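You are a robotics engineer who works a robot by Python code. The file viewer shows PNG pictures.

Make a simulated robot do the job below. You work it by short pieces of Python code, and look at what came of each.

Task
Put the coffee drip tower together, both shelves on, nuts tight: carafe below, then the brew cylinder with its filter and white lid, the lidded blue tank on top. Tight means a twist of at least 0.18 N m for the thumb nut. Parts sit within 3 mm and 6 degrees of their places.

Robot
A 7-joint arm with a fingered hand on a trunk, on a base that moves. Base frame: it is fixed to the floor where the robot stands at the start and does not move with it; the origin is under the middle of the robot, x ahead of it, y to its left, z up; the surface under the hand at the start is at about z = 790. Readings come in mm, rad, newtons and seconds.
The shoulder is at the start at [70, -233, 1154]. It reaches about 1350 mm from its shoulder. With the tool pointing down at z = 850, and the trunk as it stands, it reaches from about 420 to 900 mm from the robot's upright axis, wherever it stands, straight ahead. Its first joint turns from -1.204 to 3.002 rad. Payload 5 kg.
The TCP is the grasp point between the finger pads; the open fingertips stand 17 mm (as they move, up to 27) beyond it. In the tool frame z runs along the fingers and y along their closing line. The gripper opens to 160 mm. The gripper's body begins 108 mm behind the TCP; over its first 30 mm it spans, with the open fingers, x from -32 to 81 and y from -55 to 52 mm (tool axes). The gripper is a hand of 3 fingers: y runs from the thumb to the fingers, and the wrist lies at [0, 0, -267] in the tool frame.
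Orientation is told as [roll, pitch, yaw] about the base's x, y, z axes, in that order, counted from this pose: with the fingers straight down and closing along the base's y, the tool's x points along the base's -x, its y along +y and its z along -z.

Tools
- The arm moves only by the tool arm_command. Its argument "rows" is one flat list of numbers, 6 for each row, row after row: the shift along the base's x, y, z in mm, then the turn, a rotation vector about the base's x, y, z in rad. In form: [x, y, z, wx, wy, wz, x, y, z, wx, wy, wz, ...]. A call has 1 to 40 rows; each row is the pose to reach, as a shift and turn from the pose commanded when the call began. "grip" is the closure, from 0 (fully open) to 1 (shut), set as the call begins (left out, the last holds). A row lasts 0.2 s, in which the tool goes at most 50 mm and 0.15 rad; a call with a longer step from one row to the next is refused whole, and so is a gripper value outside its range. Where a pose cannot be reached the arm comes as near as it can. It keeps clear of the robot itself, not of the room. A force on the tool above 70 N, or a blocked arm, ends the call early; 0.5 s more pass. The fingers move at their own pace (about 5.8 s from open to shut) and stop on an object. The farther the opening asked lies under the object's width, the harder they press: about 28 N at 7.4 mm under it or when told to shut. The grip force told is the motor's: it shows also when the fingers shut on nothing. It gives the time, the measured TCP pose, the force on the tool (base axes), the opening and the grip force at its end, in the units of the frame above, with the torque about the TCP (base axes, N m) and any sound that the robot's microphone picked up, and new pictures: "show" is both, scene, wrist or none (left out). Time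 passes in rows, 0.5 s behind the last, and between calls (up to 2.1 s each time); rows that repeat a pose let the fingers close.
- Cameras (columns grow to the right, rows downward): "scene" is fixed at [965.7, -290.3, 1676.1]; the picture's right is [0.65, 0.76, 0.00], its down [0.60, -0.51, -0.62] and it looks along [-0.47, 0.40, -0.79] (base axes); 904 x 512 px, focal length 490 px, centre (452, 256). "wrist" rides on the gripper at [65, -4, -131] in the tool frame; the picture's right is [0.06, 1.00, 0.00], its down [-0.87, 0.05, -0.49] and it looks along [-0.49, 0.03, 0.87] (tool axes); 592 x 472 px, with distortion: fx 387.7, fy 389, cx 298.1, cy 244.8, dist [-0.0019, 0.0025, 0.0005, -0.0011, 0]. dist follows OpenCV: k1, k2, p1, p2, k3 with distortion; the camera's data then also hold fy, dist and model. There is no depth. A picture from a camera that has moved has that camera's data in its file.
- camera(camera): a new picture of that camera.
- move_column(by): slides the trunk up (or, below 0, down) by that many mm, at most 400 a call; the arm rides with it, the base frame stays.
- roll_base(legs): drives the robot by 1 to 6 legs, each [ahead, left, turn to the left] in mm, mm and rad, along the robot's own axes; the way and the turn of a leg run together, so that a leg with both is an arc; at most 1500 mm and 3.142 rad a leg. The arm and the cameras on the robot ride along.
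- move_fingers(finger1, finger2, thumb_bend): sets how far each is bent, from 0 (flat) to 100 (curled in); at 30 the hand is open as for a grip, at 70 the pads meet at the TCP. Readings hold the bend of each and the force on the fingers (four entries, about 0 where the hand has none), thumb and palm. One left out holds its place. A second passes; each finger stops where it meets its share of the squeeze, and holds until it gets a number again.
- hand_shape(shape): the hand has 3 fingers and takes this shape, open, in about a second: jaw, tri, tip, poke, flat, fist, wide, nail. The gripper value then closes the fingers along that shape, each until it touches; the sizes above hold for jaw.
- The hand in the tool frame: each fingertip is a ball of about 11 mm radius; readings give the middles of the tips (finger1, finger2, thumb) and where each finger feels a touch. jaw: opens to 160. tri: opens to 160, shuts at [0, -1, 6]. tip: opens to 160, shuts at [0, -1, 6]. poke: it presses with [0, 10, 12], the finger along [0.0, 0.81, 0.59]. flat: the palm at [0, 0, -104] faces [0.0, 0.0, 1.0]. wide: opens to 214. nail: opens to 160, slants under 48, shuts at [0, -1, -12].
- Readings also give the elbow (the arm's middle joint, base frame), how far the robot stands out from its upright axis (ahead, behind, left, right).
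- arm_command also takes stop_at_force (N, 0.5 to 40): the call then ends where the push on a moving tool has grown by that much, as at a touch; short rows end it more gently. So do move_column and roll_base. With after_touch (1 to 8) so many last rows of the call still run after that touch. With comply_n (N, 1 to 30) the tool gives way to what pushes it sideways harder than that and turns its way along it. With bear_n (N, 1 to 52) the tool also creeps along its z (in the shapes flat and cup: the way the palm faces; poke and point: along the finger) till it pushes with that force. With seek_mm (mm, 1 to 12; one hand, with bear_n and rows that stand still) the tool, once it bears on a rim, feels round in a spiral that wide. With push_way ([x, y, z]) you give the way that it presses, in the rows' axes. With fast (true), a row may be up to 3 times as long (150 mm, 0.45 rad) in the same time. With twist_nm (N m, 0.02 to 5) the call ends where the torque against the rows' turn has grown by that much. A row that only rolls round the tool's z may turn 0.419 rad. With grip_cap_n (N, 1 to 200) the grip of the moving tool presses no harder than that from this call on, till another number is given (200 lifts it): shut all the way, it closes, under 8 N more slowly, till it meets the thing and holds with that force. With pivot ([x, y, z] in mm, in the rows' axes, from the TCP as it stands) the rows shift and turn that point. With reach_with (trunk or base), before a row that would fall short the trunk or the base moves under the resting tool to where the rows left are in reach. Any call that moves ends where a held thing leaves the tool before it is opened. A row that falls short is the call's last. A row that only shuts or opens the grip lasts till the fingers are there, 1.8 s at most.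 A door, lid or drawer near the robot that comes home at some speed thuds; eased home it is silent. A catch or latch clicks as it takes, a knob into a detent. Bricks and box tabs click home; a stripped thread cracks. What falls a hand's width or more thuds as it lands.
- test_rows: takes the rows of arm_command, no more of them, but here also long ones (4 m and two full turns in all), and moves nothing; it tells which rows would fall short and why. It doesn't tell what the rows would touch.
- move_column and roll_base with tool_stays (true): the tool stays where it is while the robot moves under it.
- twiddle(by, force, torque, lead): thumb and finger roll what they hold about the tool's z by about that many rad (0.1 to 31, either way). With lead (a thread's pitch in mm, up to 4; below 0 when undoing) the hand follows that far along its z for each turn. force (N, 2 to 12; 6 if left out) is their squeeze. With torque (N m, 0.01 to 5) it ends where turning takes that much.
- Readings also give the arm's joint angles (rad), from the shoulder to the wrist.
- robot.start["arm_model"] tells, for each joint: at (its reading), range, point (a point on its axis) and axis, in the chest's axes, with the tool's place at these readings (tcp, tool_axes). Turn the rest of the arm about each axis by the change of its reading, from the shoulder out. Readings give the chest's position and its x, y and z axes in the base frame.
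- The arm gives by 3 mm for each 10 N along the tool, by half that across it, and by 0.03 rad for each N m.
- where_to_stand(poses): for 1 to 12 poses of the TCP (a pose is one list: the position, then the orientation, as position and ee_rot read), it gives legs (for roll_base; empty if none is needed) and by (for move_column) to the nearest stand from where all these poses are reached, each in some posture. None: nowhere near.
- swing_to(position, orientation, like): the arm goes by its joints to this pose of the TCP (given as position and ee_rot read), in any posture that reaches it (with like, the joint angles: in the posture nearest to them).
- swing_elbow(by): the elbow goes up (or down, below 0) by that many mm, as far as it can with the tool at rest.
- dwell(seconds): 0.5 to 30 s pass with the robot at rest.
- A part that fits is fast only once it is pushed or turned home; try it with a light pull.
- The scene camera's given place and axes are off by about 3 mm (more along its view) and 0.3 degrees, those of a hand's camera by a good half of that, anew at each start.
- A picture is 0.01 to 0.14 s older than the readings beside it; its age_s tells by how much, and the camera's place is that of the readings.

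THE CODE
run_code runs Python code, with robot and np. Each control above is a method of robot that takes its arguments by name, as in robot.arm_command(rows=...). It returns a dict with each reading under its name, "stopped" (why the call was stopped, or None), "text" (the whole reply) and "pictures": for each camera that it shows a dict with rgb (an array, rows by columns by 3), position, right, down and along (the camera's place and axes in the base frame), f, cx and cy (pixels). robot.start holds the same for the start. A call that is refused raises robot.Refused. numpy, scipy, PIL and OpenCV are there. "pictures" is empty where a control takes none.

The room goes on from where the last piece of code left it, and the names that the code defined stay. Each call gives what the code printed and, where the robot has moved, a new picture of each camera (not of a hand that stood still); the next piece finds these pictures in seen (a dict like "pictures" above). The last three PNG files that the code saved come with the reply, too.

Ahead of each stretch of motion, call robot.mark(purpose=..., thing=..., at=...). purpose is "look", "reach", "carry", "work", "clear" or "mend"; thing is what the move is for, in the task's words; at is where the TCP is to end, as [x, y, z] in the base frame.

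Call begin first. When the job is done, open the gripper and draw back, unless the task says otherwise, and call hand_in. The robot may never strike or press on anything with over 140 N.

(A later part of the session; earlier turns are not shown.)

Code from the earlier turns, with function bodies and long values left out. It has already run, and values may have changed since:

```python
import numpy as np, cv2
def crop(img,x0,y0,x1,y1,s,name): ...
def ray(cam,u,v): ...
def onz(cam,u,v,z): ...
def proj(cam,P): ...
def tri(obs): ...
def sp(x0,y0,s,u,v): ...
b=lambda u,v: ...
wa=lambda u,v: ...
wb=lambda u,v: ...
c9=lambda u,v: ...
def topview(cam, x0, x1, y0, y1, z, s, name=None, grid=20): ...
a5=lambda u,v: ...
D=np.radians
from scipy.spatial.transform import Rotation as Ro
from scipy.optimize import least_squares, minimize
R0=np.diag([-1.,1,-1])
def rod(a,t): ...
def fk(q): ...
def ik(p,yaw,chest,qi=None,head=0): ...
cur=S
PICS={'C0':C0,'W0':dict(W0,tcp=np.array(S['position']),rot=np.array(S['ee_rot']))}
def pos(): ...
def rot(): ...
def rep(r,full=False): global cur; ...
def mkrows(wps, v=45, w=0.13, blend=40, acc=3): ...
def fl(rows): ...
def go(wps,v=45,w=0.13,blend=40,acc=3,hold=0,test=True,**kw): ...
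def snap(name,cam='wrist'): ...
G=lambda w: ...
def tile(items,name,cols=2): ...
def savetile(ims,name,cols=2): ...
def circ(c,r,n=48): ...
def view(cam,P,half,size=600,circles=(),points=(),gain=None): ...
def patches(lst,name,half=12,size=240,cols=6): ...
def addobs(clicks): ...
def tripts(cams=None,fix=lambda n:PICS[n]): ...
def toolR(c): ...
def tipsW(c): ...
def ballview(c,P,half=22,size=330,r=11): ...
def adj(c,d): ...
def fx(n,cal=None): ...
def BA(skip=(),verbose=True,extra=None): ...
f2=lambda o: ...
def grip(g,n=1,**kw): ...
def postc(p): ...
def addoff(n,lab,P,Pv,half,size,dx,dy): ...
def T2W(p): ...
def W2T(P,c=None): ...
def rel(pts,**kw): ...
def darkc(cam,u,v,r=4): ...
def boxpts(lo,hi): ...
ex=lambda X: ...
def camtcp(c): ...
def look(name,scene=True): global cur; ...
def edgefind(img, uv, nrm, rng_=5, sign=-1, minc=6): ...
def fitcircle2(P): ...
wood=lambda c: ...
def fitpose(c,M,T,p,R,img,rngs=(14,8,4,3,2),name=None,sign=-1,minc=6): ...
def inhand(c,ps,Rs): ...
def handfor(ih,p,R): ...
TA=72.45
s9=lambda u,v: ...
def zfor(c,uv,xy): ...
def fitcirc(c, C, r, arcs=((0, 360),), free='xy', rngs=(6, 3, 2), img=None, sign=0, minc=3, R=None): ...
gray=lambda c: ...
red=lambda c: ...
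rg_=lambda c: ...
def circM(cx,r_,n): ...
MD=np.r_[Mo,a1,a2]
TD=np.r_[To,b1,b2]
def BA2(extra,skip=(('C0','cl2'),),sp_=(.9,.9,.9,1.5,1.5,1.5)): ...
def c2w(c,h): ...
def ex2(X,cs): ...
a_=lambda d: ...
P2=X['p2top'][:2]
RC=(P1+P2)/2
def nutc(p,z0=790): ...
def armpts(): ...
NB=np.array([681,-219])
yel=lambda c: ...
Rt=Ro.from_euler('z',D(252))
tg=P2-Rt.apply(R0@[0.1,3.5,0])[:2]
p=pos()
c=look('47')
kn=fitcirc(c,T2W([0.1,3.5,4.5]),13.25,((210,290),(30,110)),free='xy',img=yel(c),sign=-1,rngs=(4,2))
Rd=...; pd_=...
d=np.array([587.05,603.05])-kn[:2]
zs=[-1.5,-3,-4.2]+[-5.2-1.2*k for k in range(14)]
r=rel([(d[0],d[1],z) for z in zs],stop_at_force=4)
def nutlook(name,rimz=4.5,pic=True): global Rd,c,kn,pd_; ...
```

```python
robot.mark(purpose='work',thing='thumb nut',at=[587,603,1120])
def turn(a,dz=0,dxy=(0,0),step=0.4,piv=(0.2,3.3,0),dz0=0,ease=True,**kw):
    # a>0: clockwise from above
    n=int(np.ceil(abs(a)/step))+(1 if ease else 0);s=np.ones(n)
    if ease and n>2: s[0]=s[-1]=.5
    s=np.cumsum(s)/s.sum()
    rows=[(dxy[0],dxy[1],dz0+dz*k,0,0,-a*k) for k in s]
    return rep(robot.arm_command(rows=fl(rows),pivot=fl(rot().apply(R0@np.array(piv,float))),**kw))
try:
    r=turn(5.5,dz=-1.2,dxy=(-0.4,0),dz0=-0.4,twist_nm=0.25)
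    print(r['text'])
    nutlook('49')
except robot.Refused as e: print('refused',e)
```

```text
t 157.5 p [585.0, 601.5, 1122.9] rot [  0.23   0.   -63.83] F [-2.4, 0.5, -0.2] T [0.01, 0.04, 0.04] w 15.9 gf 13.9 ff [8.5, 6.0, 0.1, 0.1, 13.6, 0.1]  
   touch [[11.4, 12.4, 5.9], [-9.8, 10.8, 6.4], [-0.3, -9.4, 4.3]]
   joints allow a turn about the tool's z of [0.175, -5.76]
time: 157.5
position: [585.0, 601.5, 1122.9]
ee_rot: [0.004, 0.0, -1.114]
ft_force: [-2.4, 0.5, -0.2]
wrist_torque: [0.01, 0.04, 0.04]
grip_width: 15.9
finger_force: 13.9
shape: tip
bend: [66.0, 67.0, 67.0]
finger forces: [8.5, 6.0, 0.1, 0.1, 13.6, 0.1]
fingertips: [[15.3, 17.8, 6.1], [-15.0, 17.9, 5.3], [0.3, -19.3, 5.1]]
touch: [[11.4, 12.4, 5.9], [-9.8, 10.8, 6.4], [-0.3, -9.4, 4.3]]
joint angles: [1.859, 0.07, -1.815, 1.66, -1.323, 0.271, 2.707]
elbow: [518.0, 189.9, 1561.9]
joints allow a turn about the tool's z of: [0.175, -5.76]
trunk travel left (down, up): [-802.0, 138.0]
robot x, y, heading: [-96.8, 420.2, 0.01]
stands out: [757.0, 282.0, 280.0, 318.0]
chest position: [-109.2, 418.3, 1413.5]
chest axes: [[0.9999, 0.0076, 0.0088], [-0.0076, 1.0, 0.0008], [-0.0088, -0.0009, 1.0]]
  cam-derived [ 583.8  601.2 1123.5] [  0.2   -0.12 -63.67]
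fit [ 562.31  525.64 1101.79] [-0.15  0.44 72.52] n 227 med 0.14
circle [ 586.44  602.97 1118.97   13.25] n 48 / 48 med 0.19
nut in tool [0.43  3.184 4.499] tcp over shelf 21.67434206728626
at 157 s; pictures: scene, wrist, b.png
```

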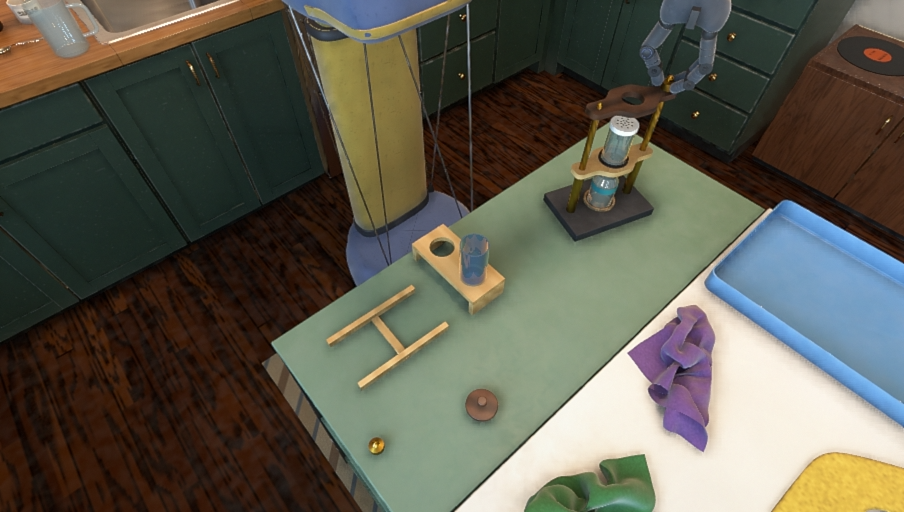

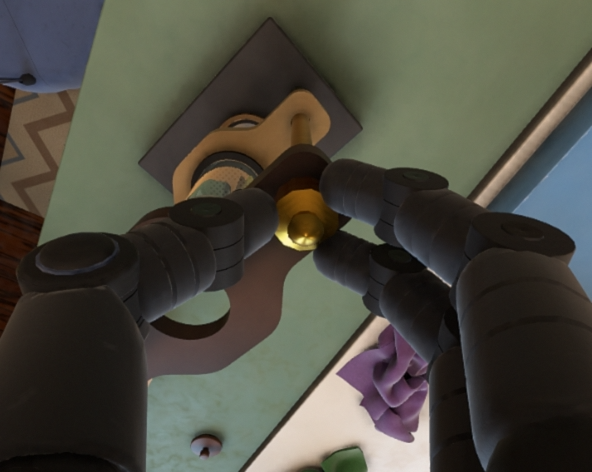

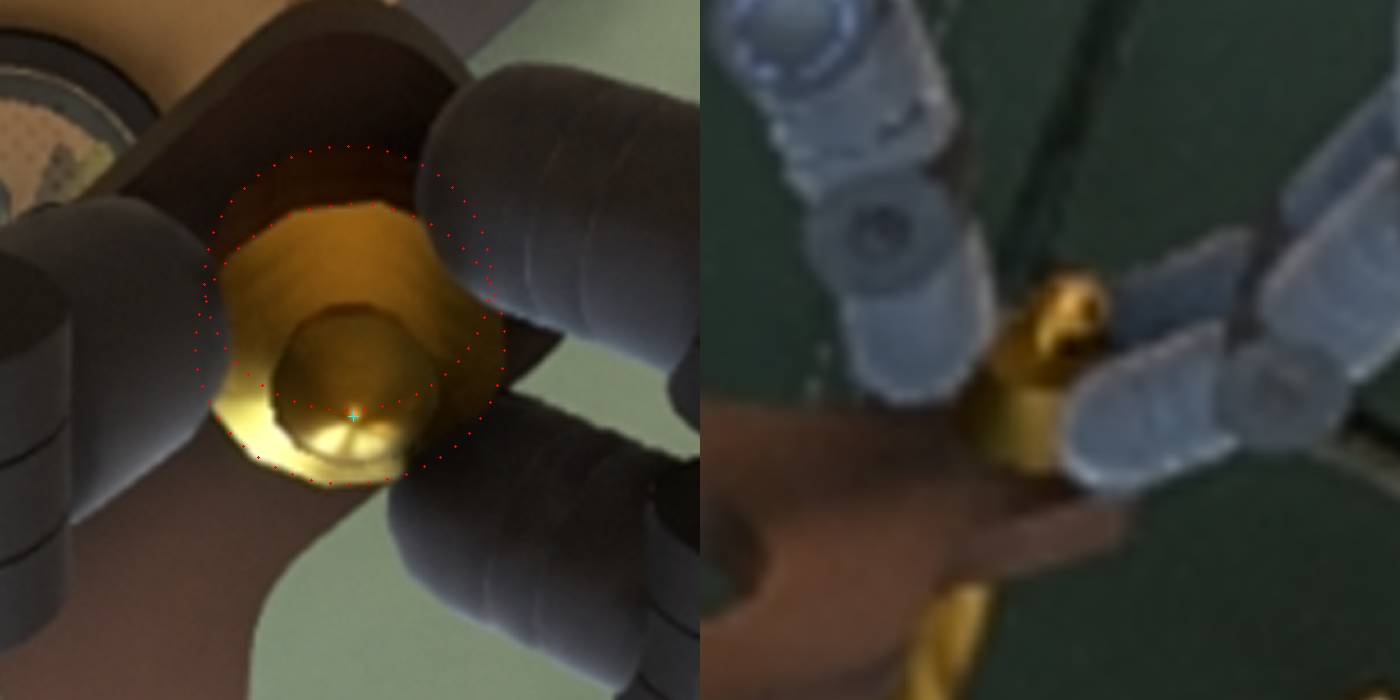

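```python
def turn(a,dz=0,dxy=(0,0),step=0.41,piv=(0.3,3.3,0),dz0=0,wait=0,tail=0,**kw):
    n=int(np.ceil(abs(a)/step))+1;s=np.ones(n)
    if n>2: s[0]=s[-1]=.5
    s=np.r_[np.zeros(wait),np.cumsum(s)/s.sum(),np.ones(tail)]
    rows=[(dxy[0],dxy[1],dz0+dz*k,0,0,-a*k) for k in s]
    return rep(robot.arm_command(rows=fl(rows),pivot=fl(rot().apply(R0@np.array(piv,float))),**kw))
def fitlevel(c,M,T,p,yaw,img,rngs=(6,4,3,2),minc=4):
    x=np.r_[p,yaw];W=lambda x,M:Ro.from_euler('z',x[3]).apply(M)+x[:3]
    for rg in rngs:
        uv=proj(c,W(x,M));tg=proj(c,W(x,M+.3*T))-uv;tg/=np.linalg.norm(tg,axis=1)[:,None];n=np.c_[-tg[:,1],tg[:,0]]
        E,ok=edgefind(img,uv,n,rg,0,minc)
        r=least_squares(lambda x:((proj(c,W(x,M[ok]))-E[ok])*n[ok]).sum(1),x,loss='cauchy',f_scale=rg/8,x_scale=[1,1,1,.01]);x=r.x
    return x
def overshelf(n):
    c=fx(n);x=fitlevel(c,MD[:-24],TD[:-24],[*RC,1101.4],D(TA),c['rgb'].astype(float));print(n,'shelf',x[:3].round(2),'tcp over shelf',round(c['tcp'][2]-x[2],2));return x
r=turn(-5.5,wait=2,dxy=(-0.6,0),grip=G(32))
nutlook('50',pic=False)
for n in ('W48','W49','W50'): overshelf(n)
kn=fitcirc(c,kn[:3],13.25,free='xyz',img=yel(c),sign=-1,rngs=(3,2));print(W2T(kn[:3]))
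savetile([view(c,kn[:3],30,500,[(kn[:3],kn[3])])]+[view(fx(n),(*P2,1118),35,500,[((*P2,1101.4),13.3),((*P2,1115.4),13.3)],points=[(*P2,1127.4)]) for n in ('C48','C49','C50')],'b.png')
```

```text
t 162.4 p [584.1, 603.1, 1122.1] rot [   0.34    0.11 -108.17] F [0.3, -0.7, 0.6] T [-0.01, -0.01, 0.02] w 31.9 gf 0.0 ff [0.0, 0.0, 0.0, 0.0, 0.0, 0.0]  
   joints allow a turn about the tool's z of [5.76, -0.349]
  cam-derived [ 583.5  604.8 1122.5] [   0.35    0.12 -108.33]
fit [ 561.86  527.04 1102.09] [ 0.03  0.15 72.4 ] n 325 med 0.14
circle [ 586.26  603.79 1118.03   13.25] n 48 / 48 med 0.25
nut in tool [-0.05   2.903  4.497] tcp over shelf 20.41955513284347
W48 shelf [ 562.91  526.08 1101.38] tcp over shelf 22.14
W49 shelf [ 562.22  525.83 1102.2 ] tcp over shelf 21.26
W50 shelf [ 561.89  527.14 1102.21] tcp over shelf 20.29
circle [ 586.5   604.27 1119.2    13.25] n 120 / 120 med 0.25
[0.474 2.98  3.323]
at 162 s; pictures: scene, wrist, b.png
```

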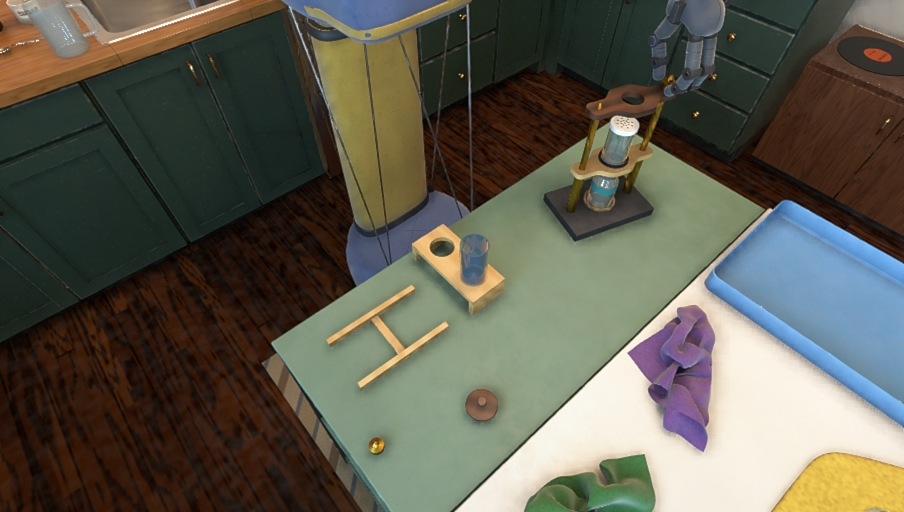

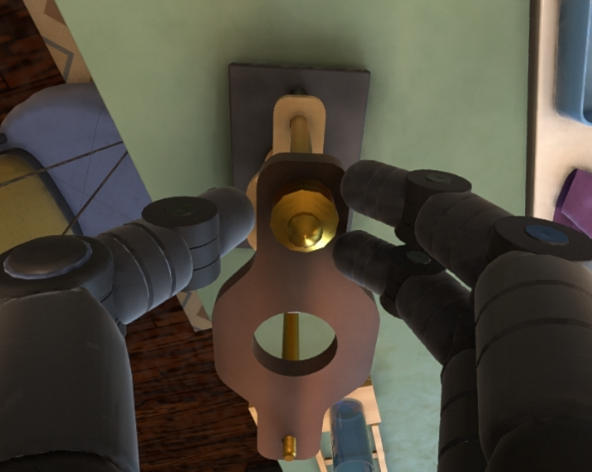

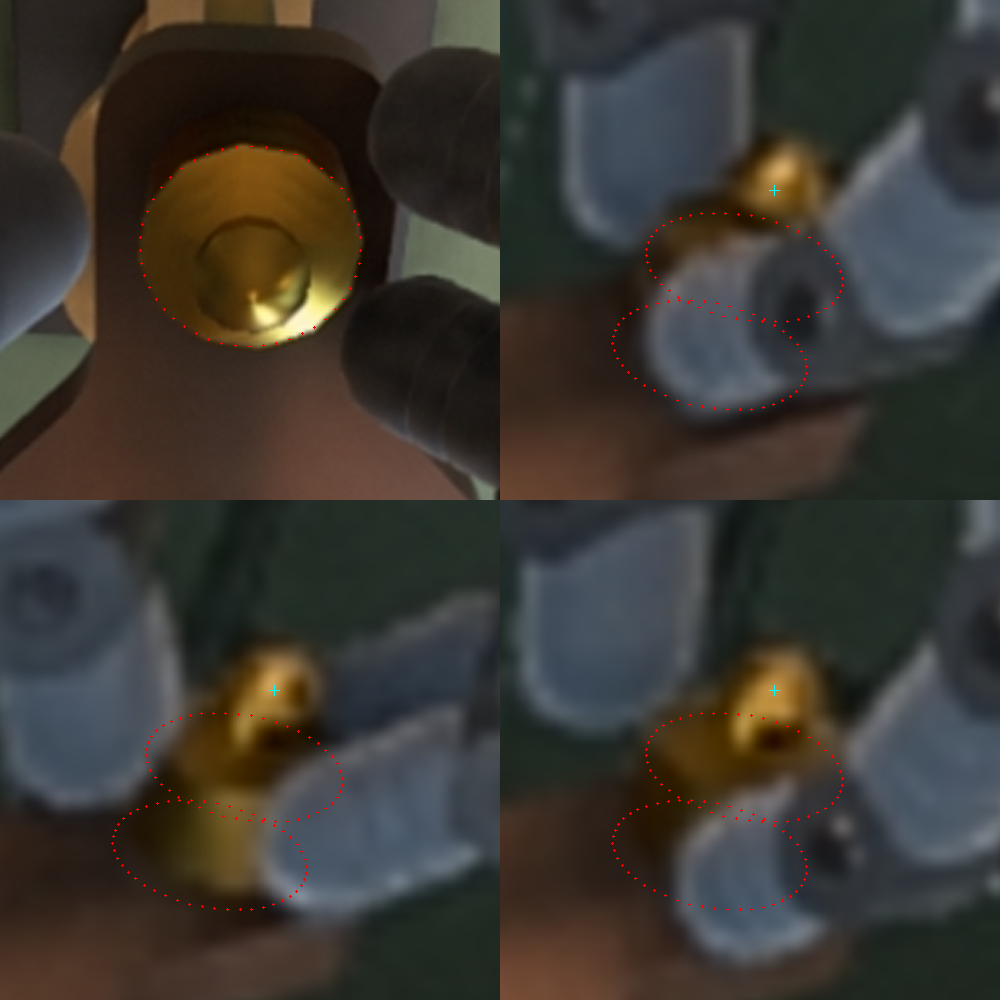

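```python
for k in range(2):
    r=turn(5.5,wait=4,dz=-0.5,grip=1.0,grip_cap_n=20,twist_nm=0.25)
    if r['stopped']: break
    r=turn(-5.5,wait=2,grip=G(32))
    c=look('5%d'%(k+1));x=overshelf('W5%d'%(k+1));kn=fitcirc(c,T2W([0.4,3,4]),13.25,free='xyz',img=yel(c),sign=-1,rngs=(4,3,2));print(W2T(kn[:3]),'rim over shelf',kn[2]-x[2])
print(r['text'])
nutlook('53');overshelf('W53')
```

```text
t 167.7 p [585.3, 601.2, 1121.8] rot [  0.23  -0.06 -63.43] F [-2.3, 0.8, 0.4] T [-0.02, 0.0, 0.03] w 14.9 gf 20.0 ff [10.3, 10.5, 0.1, 0.0, 18.8, 0.0]  
   touch [[9.2, 11.7, 6.1], [-10.4, 13.3, 6.9], [0.7, -10.1, 3.9]]
   joints allow a turn about the tool's z of [0.175, -5.585]
t 172.7 p [583.9, 604.8, 1122.8] rot [   0.06    0.17 -108.23] F [0.4, 0.0, -0.5] T [-0.03, -0.04, 0.01] w 32.7 gf 0.1 ff [0.1, 0.0, 0.0, 0.0, 0.0, 0.0]  
   joints allow a turn about the tool's z of [5.76, -0.175]
  cam-derived [ 585.4  603.8 1123. ] [   0.13    0.21 -108.35]
W51 shelf [ 563.67  525.72 1102.35] tcp over shelf 20.63
circle [ 588.04  603.   1118.47   13.25] n 120 / 120 med 0.23
[0.051 2.794 4.521] rim over shelf 16.120480238078926
t 177.8 p [583.8, 601.8, 1121.0] rot [ -0.06   0.06 -63.77] F [-3.1, 3.8, -0.5] T [0.02, 0.0, 0.04] w 16.0 gf 19.7 ff [12.1, 9.0, 0.1, 0.0, 17.5, 0.1]  
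   touch [[8.8, 11.6, 5.9], [-9.4, 14.0, 5.2], [-1.8, -8.9, 4.9]]
   joints allow a turn about the tool's z of [0.175, -5.76]
t 182.6 p [584.9, 602.1, 1121.5] rot [  -0.23    0.11 -108.17] F [-1.0, 0.2, -0.6] T [0.02, 0.03, -0.02] w 32.6 gf 0.1 ff [0.0, 0.1, 0.1, 0.0, 0.0, 0.0]  
   joints allow a turn about the tool's z of [5.76, -0.175]
  cam-derived [ 585.2  604.  1121.5] [  -0.08    0.21 -108.16]
W52 shelf [ 563.42  526.95 1101.93] tcp over shelf 19.54
circle [ 587.6   604.2  1116.85   13.25] n 120 / 120 med 0.23
[0.901 2.214 4.619] rim over shelf 14.916835535243763
time: 182.6
position: [584.9, 602.1, 1121.5]
ee_rot: [-0.004, 0.002, -1.888]
ft_force: [-1.0, 0.2, -0.6]
wrist_torque: [0.02, 0.03, -0.02]
grip_width: 32.6
finger_force: 0.1
shape: tip
bend: [62.0, 62.0, 62.0]
finger forces: [0.0, 0.1, 0.1, 0.0, 0.0, 0.0]
fingertips: [[15.2, 26.6, 4.9], [-15.0, 25.7, 5.9], [-0.3, -28.9, 4.0]]
joint angles: [2.36, -0.251, -2.524, 1.749, -0.314, 0.599, -2.386]
elbow: [374.8, 350.3, 1775.5]
joints allow a turn about the tool's z of: [5.76, -0.175]
trunk travel left (down, up): [-802.0, 138.0]
robot x, y, heading: [-96.8, 420.1, 0.01]
stands out: [764.0, 282.0, 280.0, 319.0]
chest position: [-108.8, 418.7, 1412.5]
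chest axes: [[0.9999, 0.0076, 0.0085], [-0.0076, 1.0, 0.0012], [-0.0084, -0.0012, 1.0]]
  cam-derived [ 585.2  604.  1121.5] [  -0.08    0.21 -108.16]
fit [ 563.37  526.81 1101.75] [-0.01  0.25 72.41] n 328 med 0.17
circle [ 587.64  604.28 1116.97   13.25] n 48 / 48 med 0.24
nut in tool [0.994 2.228 4.504] tcp over shelf 19.721098789553025
W53 shelf [ 563.43  526.98 1101.95] tcp over shelf 19.52
at 183 s; pictures: scene, wrist, b.png
```

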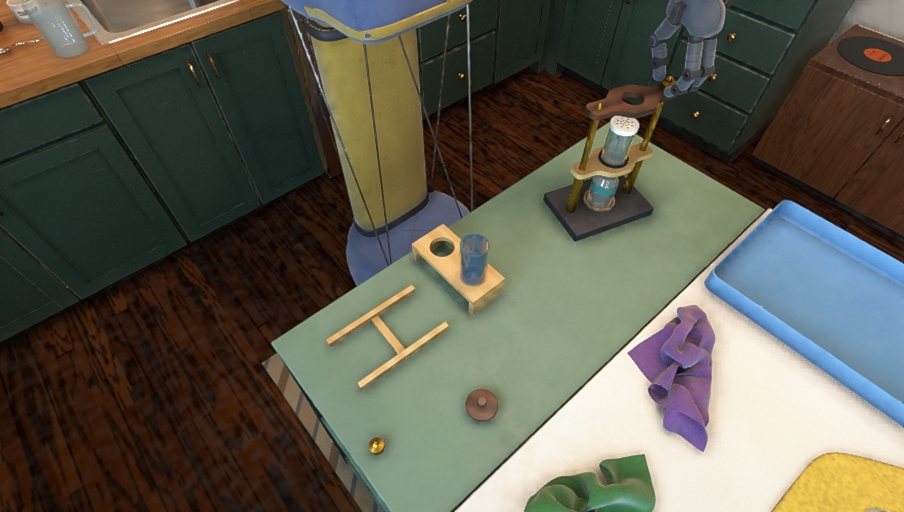

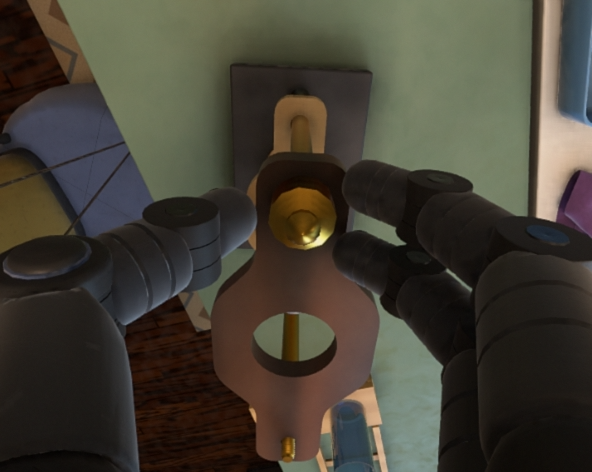

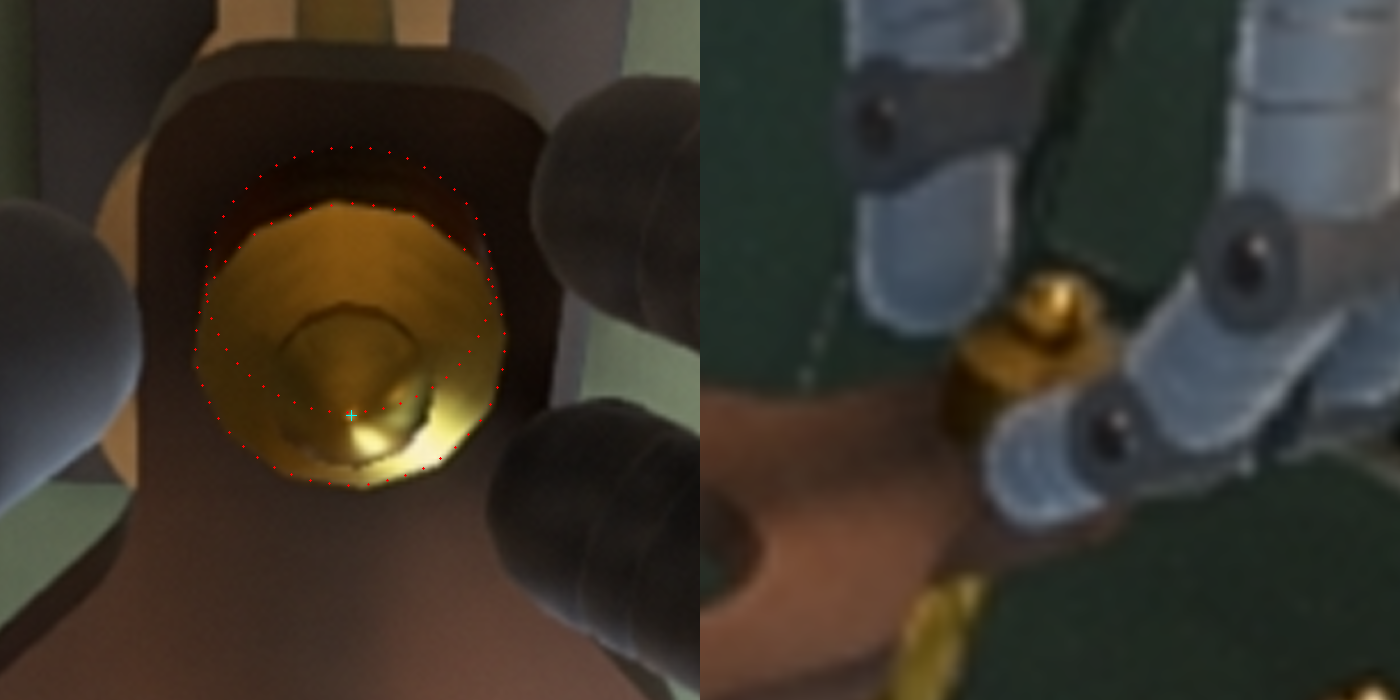

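```python
r=turn(5.5,wait=5,dxy=(-0.7,0.8),dz=-0.3,step=0.3,grip=1.0,grip_cap_n=25,twist_nm=0.25)
print(r['text'])
nutlook('54');overshelf('W54')
```

```text
t 186.9 p [587.9, 600.1, 1119.9] rot [ 0.06 -0.06 51.68] F [0.3, -2.9, -0.8] T [-0.04, 0.07, -0.01] w 15.6 gf 25.0 ff [14.8, 15.9, 0.0, 0.0, 24.2, 0.0] STOP: stopped in row 19: the torque grew by the amount asked; the commanded pose is now the measured one
   touch [[10.0, 10.6, 5.5], [-10.8, 11.8, 6.5], [0.2, -10.1, 4.1]]
   joints allow a turn about the tool's z of [2.269, -4.014]
   stopped in row 19 the torque grew by the amount asked; the commanded pose is now the measured one
time: 186.9
position: [587.9, 600.1, 1119.9]
ee_rot: [0.001, -0.001, 0.902]
ft_force: [0.3, -2.9, -0.8]
wrist_torque: [-0.04, 0.07, -0.01]
grip_width: 15.6
finger_force: 25.0
shape: tip
bend: [68.0, 66.0, 66.0]
finger forces: [14.8, 15.9, 0.0, 0.0, 24.2, 0.0]
fingertips: [[14.8, 16.1, 6.4], [-14.8, 19.4, 6.0], [0.6, -17.8, 3.9]]
touch: [[10.0, 10.6, 5.5], [-10.8, 11.8, 6.5], [0.2, -10.1, 4.1]]
joint angles: [1.929, 0.049, -1.915, 1.667, -1.211, 0.332, 0.721]
elbow: [506.9, 199.2, 1598.3]
joints allow a turn about the tool's z of: [2.269, -4.014]
trunk travel left (down, up): [-803.0, 137.0]
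robot x, y, heading: [-96.8, 420.2, 0.01]
stands out: [753.0, 282.0, 280.0, 318.0]
chest position: [-109.3, 418.4, 1415.1]
chest axes: [[0.9999, 0.0076, 0.0084], [-0.0076, 1.0, 0.0013], [-0.0084, -0.0014, 1.0]]
stopped in row 19: the torque grew by the amount asked; the commanded pose is now the measured one
  cam-derived [ 588.2  600.3 1120.2] [ 0.07 -0.17 51.67]
fit [ 561.95  526.2  1101.39] [ 0.13  0.35 72.64] n 142 med 0.22
circle [ 585.9   602.74 1115.72   13.25] n 47 / 48 med 0.29
nut in tool [-0.487  3.322  4.502] tcp over shelf 18.825276479755303
W54 shelf [ 562.01  526.16 1101.03] tcp over shelf 19.19
at 187 s; pictures: scene, wrist, b.png
```

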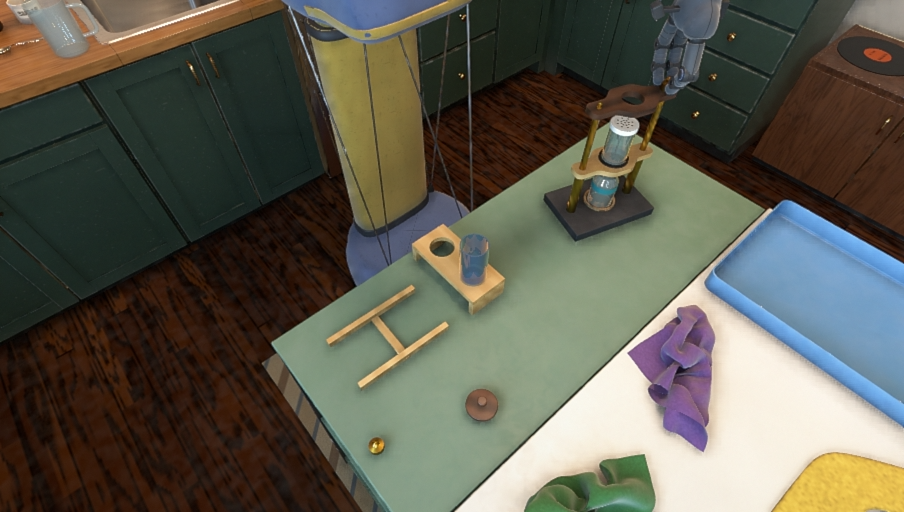

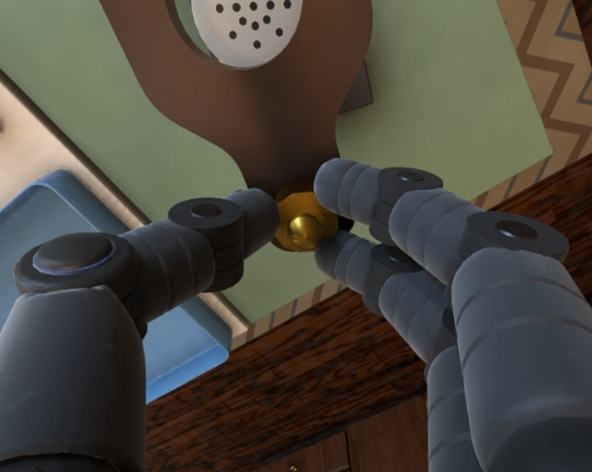

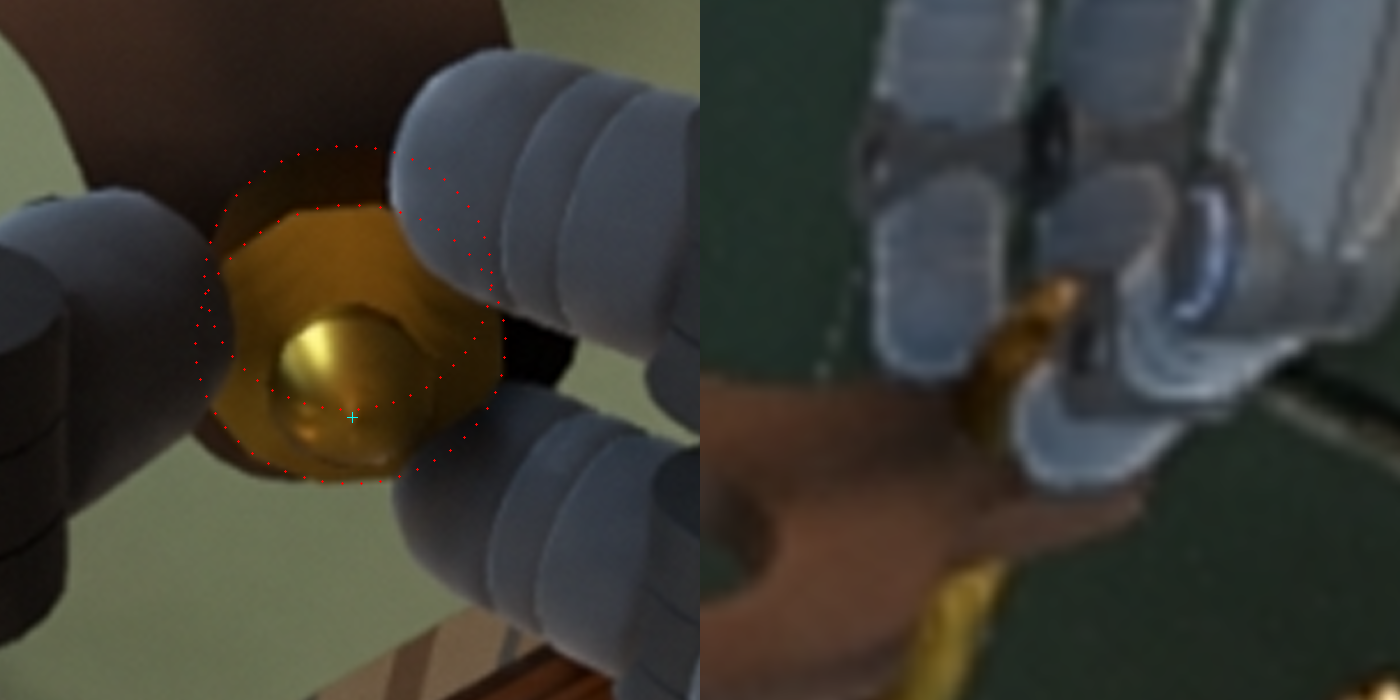

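```python
r=turn(0.24,step=0.04,dxy=(0,-0.4),twist_nm=0.33)
nutlook('55')
```

```text
t 189.4 p [587.1, 599.5, 1120.2] rot [ 0.29  0.06 38.27] F [-5.2, -4.1, 0.6] T [0.05, 0.04, 0.19] w 15.6 gf 25.6 ff [16.9, 19.1, 0.0, 0.0, 20.8, 0.0]  
   touch [[8.7, 10.0, 5.6], [-10.5, 15.0, 8.8], [-2.1, -10.0, 4.4]]
   joints allow a turn about the tool's z of [2.094, -4.363]
  cam-derived [ 586.6  599.9 1121.5] [ 0.17  0.17 38.2 ]
fit [ 561.5   527.08 1102.77] [-0.02  0.14 72.79] n 163 med 0.21
circle [ 585.55  603.61 1117.04   13.25] n 44 / 48 med 0.18
nut in tool [-1.527  3.567  4.496] tcp over shelf 18.75587943400342
at 189 s; pictures: scene, wrist, b.png
```

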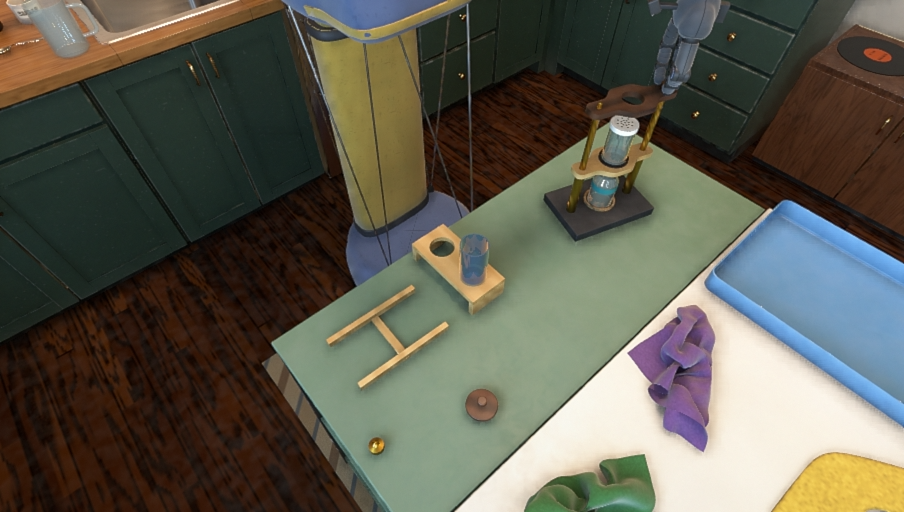

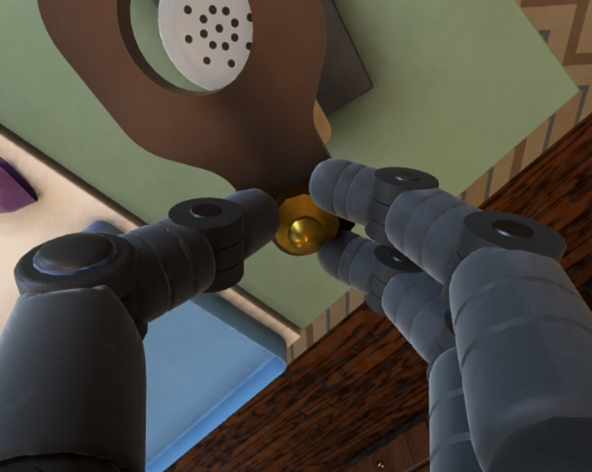

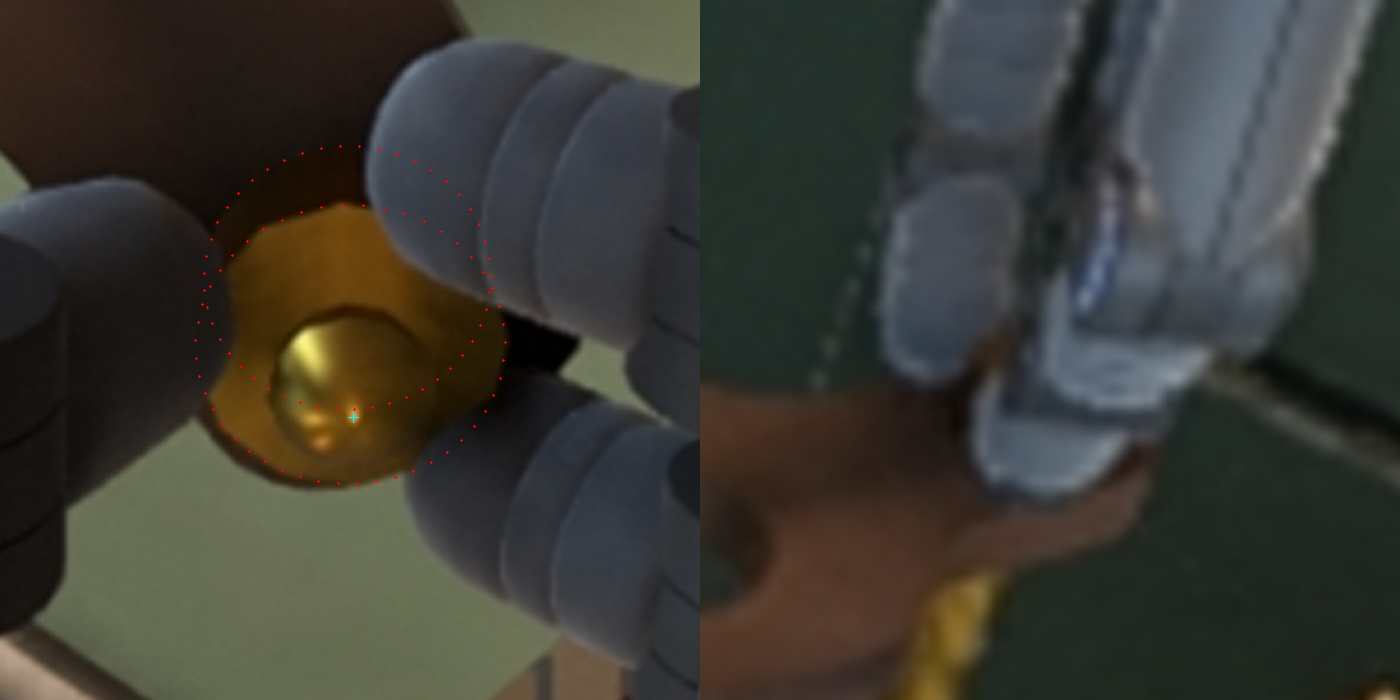

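```python
def nutangle(n,C):
    c=fx(n);y=np.degrees(c['rot'][2]);t=np.radians(np.r_[np.arange(y-45,y+25,1.),np.arange(y+170,y+235,1.)]);U=np.c_[np.cos(t),np.sin(t),0*t]
    uv=proj(c,C+13.25*U);nn=proj(c,C+13.35*U)-uv;nn/=np.linalg.norm(nn,axis=1)[:,None];E,ok=edgefind(yel(c),uv,nn,3,-1,3)
    Q=np.array([onz(c,*e,C[2]) for e in E[ok]])-C;rr=np.hypot(Q[:,0],Q[:,1]);th=np.arctan2(Q[:,1],Q[:,0])
    A=np.c_[np.cos(12*th),np.sin(12*th),np.ones(len(th)),np.cos(th),np.sin(th)];k=np.linalg.lstsq(A,rr,rcond=None)[0];print(n,'vertex angle',round(np.degrees(np.arctan2(k[1],k[0]))/12%30,1),'amp',round(np.hypot(*k[:2]),2))
nutangle('W54',np.array([585.9,602.74,1115.72]));nutangle('W55',kn[:3])
r=turn(0.16,step=0.04,dxy=(-0.6,-0.5),twist_nm=0.15)
nutlook('56');nutangle('W56',kn[:3])
```

```text
W54 vertex angle 15.8 amp 0.17
W55 vertex angle 14.5 amp 0.21
t 190.7 p [584.1, 598.3, 1119.5] rot [ 0.52 -0.06 29.22] F [-5.5, -3.1, 1.0] T [0.13, -0.01, 0.25] w 15.6 gf 25.1 ff [14.9, 21.1, 0.0, 0.0, 20.1, 0.0]  
   touch [[8.1, 9.3, 3.9], [-10.3, 15.4, 10.0], [-0.9, -9.2, 3.9]]
   joints allow a turn about the tool's z of [1.92, -4.538]
  cam-derived [ 585.5  598.8 1120.3] [ 0.49 -0.02 29.21]
fit [ 561.86  526.75 1101.63] [ 0.1   0.28 72.58] n 170 med 0.17
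circle [ 585.25  599.74 1115.8    13.25] n 25 / 48 med 0.61
nut in tool [-0.241  0.864  4.479] tcp over shelf 18.641433774783536
W56 vertex angle 27.4 amp 0.08
at 191 s; pictures: scene, wrist, b.png
```

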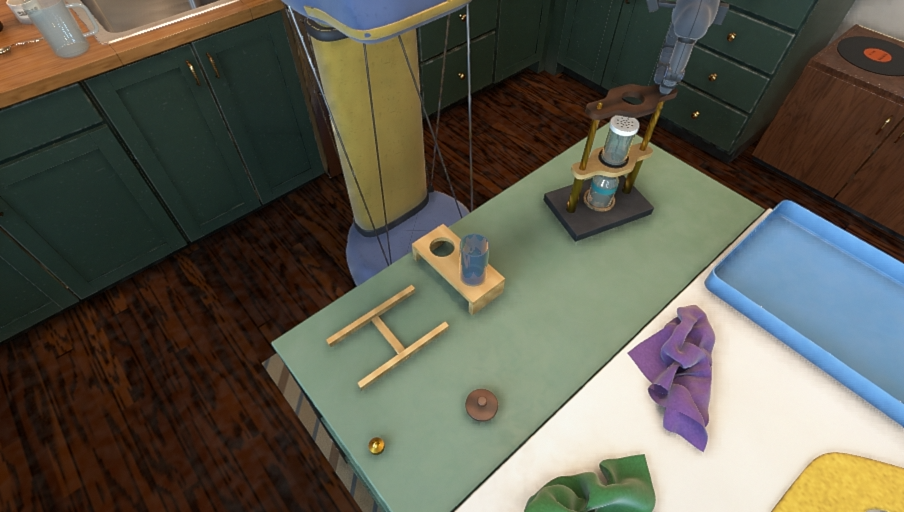

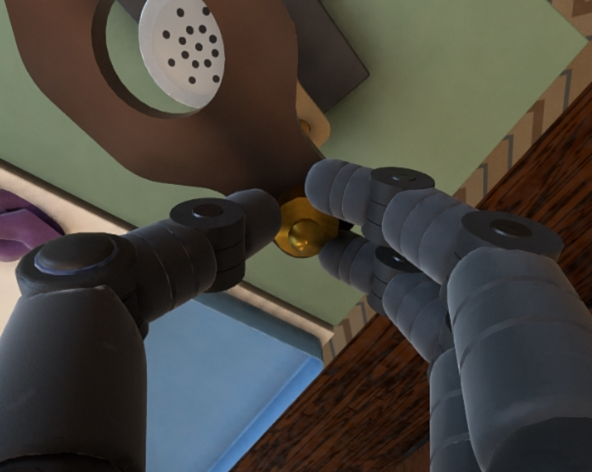

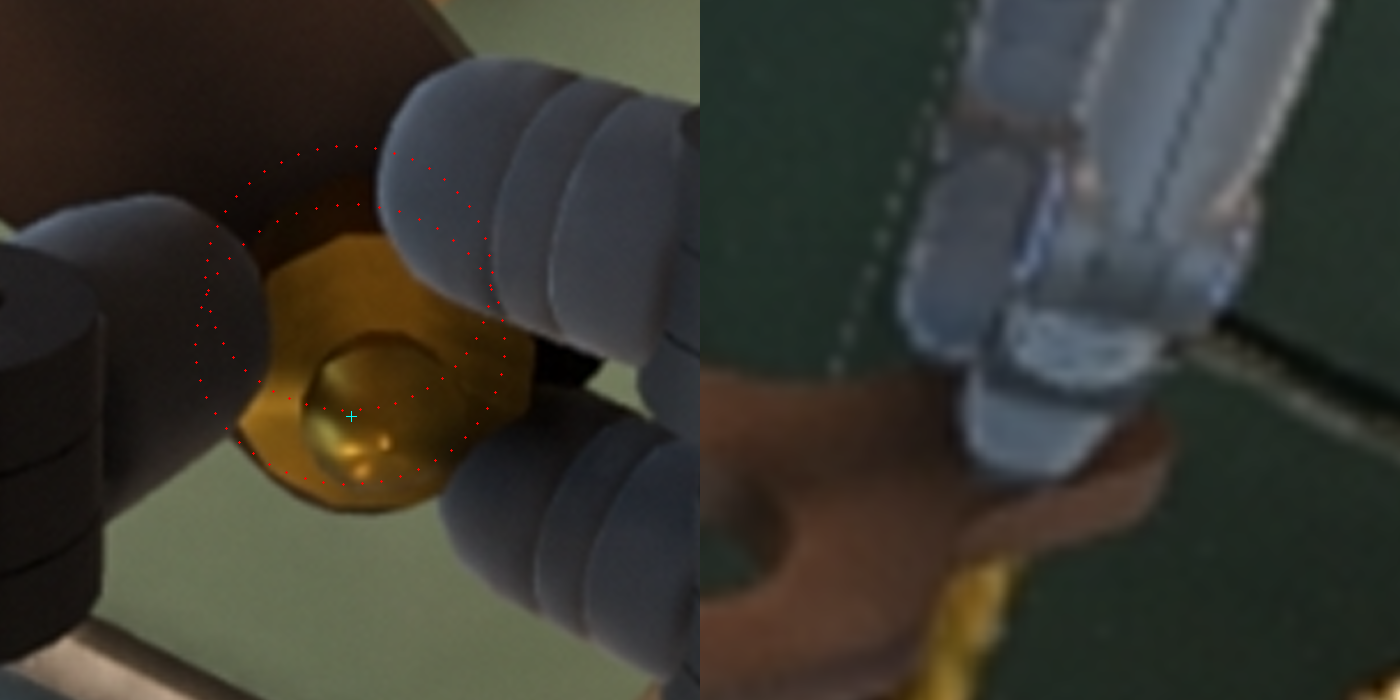

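```python
print(r['text']);print(PICS['W55']['tips'])
y=29;kn=fitcirc(c,T2W([-2.6,3.5,4.5]),13.25,((y-45,y+25),(y+170,y+230)),free='xy',img=yel(c),sign=-1,rngs=(3,2));print(W2T(kn[:3]));nutangle('W56',kn[:3])
```

```text
time: 190.7
position: [584.1, 598.3, 1119.5]
ee_rot: [0.009, -0.001, 0.51]
ft_force: [-5.5, -3.1, 1.0]
wrist_torque: [0.13, -0.01, 0.25]
grip_width: 15.6
finger_force: 25.1
shape: tip
bend: [70.0, 65.0, 66.0]
finger forces: [14.9, 21.1, 0.0, 0.0, 20.1, 0.0]
fingertips: [[14.7, 13.0, 4.9], [-15.0, 20.4, 6.3], [0.6, -17.8, 3.9]]
touch: [[8.1, 9.3, 3.9], [-10.3, 15.4, 10.0], [-0.9, -9.2, 3.9]]
joint angles: [1.939, 0.052, -1.929, 1.676, -1.189, 0.344, 1.121]
elbow: [502.9, 196.3, 1605.0]
joints allow a turn about the tool's z of: [1.92, -4.538]
trunk travel left (down, up): [-803.0, 137.0]
robot x, y, heading: [-96.8, 420.1, 0.01]
stands out: [735.0, 282.0, 280.0, 319.0]
chest position: [-109.8, 418.2, 1414.9]
chest axes: [[0.9999, 0.0075, 0.0088], [-0.0076, 1.0, 0.0015], [-0.0088, -0.0015, 1.0]]
[[ 15.6  14.4   4.4]
 [-15.   20.4   6.3]
 [  0.6 -17.8   3.9]]
circle [ 586.07  603.25 1115.8    13.25] n 42 / 44 med 0.21
[-2.665  3.529  4.5  ]
W56 vertex angle 13.3 amp 0.18
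at 191 s; pictures: none, as the robot has not moved
```

```python
robot.mark(purpose='clear',thing='thumb nut',at=[585,599,1180])
grip(G(36),grip_cap_n=14)
robot.mark(purpose='reach',thing='thumb nut',at=[683,-217,808])
p=pos();tg=NB-Ro.from_euler('z',D(130)).apply(R0@[0.1,3.2,0])[:2]
go([((p[0],p[1],1190),30),((630,330,1165),None),((tg[0],tg[1],1000),130),((tg[0],tg[1],850),130)],blend=50,v=45,grip=G(40))
c=look('57')
kn=fitcirc(c,[*NB,804],13.25,free='xy',img=yel(c),sign=-1,rngs=(8,4,2))
savetile([view(c,kn[:3],26,600,[(kn[:3],kn[3])])],'b.png',1)
```

```text
t 193.0 p [583.9, 598.5, 1119.3] rot [ 0.69 -0.4  29.62] F [-0.5, -0.8, 0.6] T [0.0, 0.01, 0.0] w 38.2 gf 0.0 ff [0.0, 0.0, 0.0, 0.0, 0.1, 0.1]  
   mean force [-0.37, -0.54, 0.3]
   joints allow a turn about the tool's z of [1.92, -4.538]
t 198.8 p [686.0, -215.9, 851.7] rot [ -0.63   0.57 129.09] F [-0.4, -0.5, -0.2] T [0.01, -0.03, 0.0] w 40.5 gf 0.0 ff [0.0, 0.1, 0.0, 0.0, 0.0, 0.0]  
   joints allow a turn about the tool's z of [5.061, -1.222]
  cam-derived [ 686.2 -215.8  852.6] [ -0.56   0.51 129.01]
circle [ 682.05 -220.58  804.     13.25] n 120 / 120 med 0.21
at 199 s; pictures: scene, wrist, b.png
```

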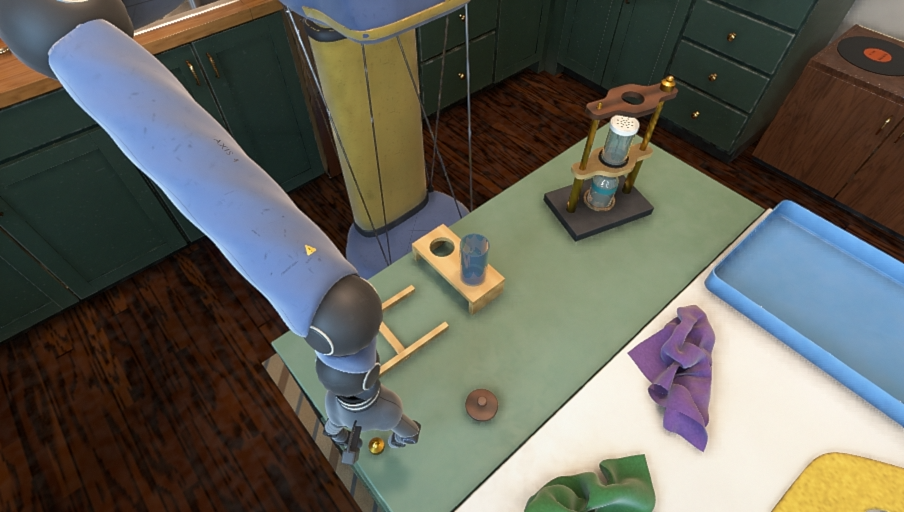

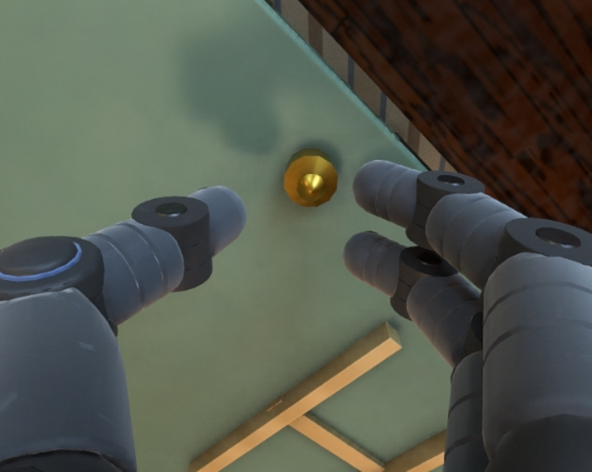

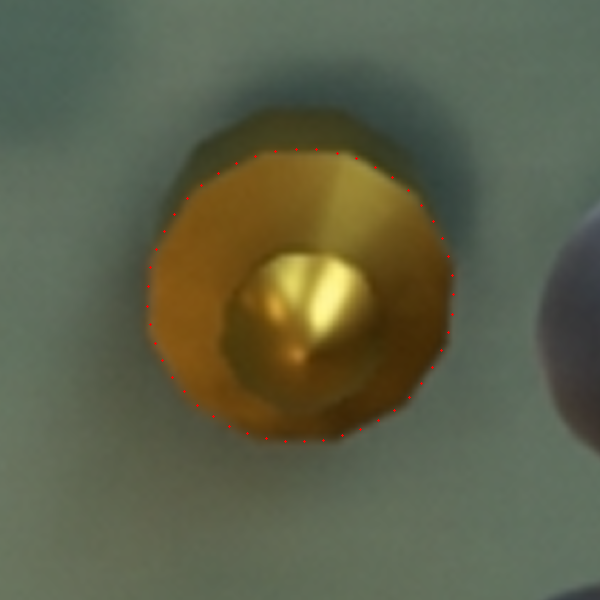

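```python
Rt=Ro.from_euler('z',D(129));w_=(Rt*rot().inv()).as_rotvec()
tg=kn[:2]-Rt.apply(R0@[0.1,3.2,0])[:2];d=tg-pos()[:2];print(d)
zs=[-5,-10,-15,-20,-25,-30,-35,-38.5,-41,-43,-44.3,-45.5,-46.7,-47.9]
r=rel([(*(d*min(1,-z/15)),z,*(w_*min(1,-z/15))) for z in zs],stop_at_force=3,grip=G(34))
c=look('58')
kn=fitcirc(c,kn[:3],13.25,free='xyz',img=yel(c),sign=-1,rngs=(8,4,2));t=W2T(kn[:3]);print(t)
assert np.hypot(t[0],t[1]-3.2)<3.5 and 2<t[2]<6.3
d=rot().apply(R0@[t[0]-0.1,t[1]-3.2,0.6])
r=rel([d]*6,grip=1.0,grip_cap_n=14);print(r['fingertips'])
c=look('59');y=129
kn=fitcirc(c,T2W([0.1,3.4,4.5]),13.25,((y-45,y+35),(y+150,y+230)),free='xyz',img=yel(c),sign=-1,rngs=(5,3,2));print(W2T(kn[:3]))
savetile([view(c,kn[:3],30,700,[(kn[:3],kn[3]),(kn[:3]-[0,0,14],kn[3])],points=[kn[:3]+[0,0,12]]),view(fx('C59'),(*P2,1112),35,700,[((*P2,1101.4),13.3),((*P2,1115.4),13.3)])],'b.png')
```

```text
[-1.755 -2.696]
t 201.6 p [685.7, -218.0, 808.7] rot [ -0.23   0.   129.14] F [0.6, -0.7, -0.5] T [0.0, -0.01, -0.02] w 33.6 gf 0.0 ff [0.0, 0.1, 0.1, 0.1, 0.0, 0.0] STOP: stopped in row 11: the force on the tool changed by as much as was asked; the commanded pose now lies on the row's line, as far along as the tool got
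   joints allow a turn about the tool's z of [5.061, -1.222]
   stopped in row 11 the force on the tool changed by as much as was asked; the commanded pose now lies on the row's line, as far along as the tool got
  cam-derived [ 684.1 -217.3  807.8] [ -0.16   0.07 128.97]
circle [ 681.32 -219.84  801.78   13.25] n 120 / 120 med 0.21
[0.168 3.763 6.036]
t 203.8 p [684.7, -218.5, 808.9] rot [ -0.23   0.11 129.14] F [0.7, 0.5, 1.6] T [-0.02, 0.0, 0.01] w 16.4 gf 14.0 ff [6.2, 6.2, 0.1, 0.0, 14.4, 0.0]  
   mean force [0.89, 0.11, 1.94]
   touch [[10.4, 12.2, 5.8], [-9.7, 11.6, 6.2], [0.0, -10.8, 5.5]]
   joints allow a turn about the tool's z of [5.061, -1.222]
[[15.2, 18.6, 5.8], [-15.0, 18.7, 6.4], [0.7, -17.9, 4.0]]
  cam-derived [ 684.3 -217.8  807.3] [ -0.18   0.1  128.97]
circle [ 681.21 -219.67  801.72   13.25] n 54 / 54 med 0.2
[-0.479  3.605  5.558]
at 204 s; pictures: scene, wrist, b.png
```

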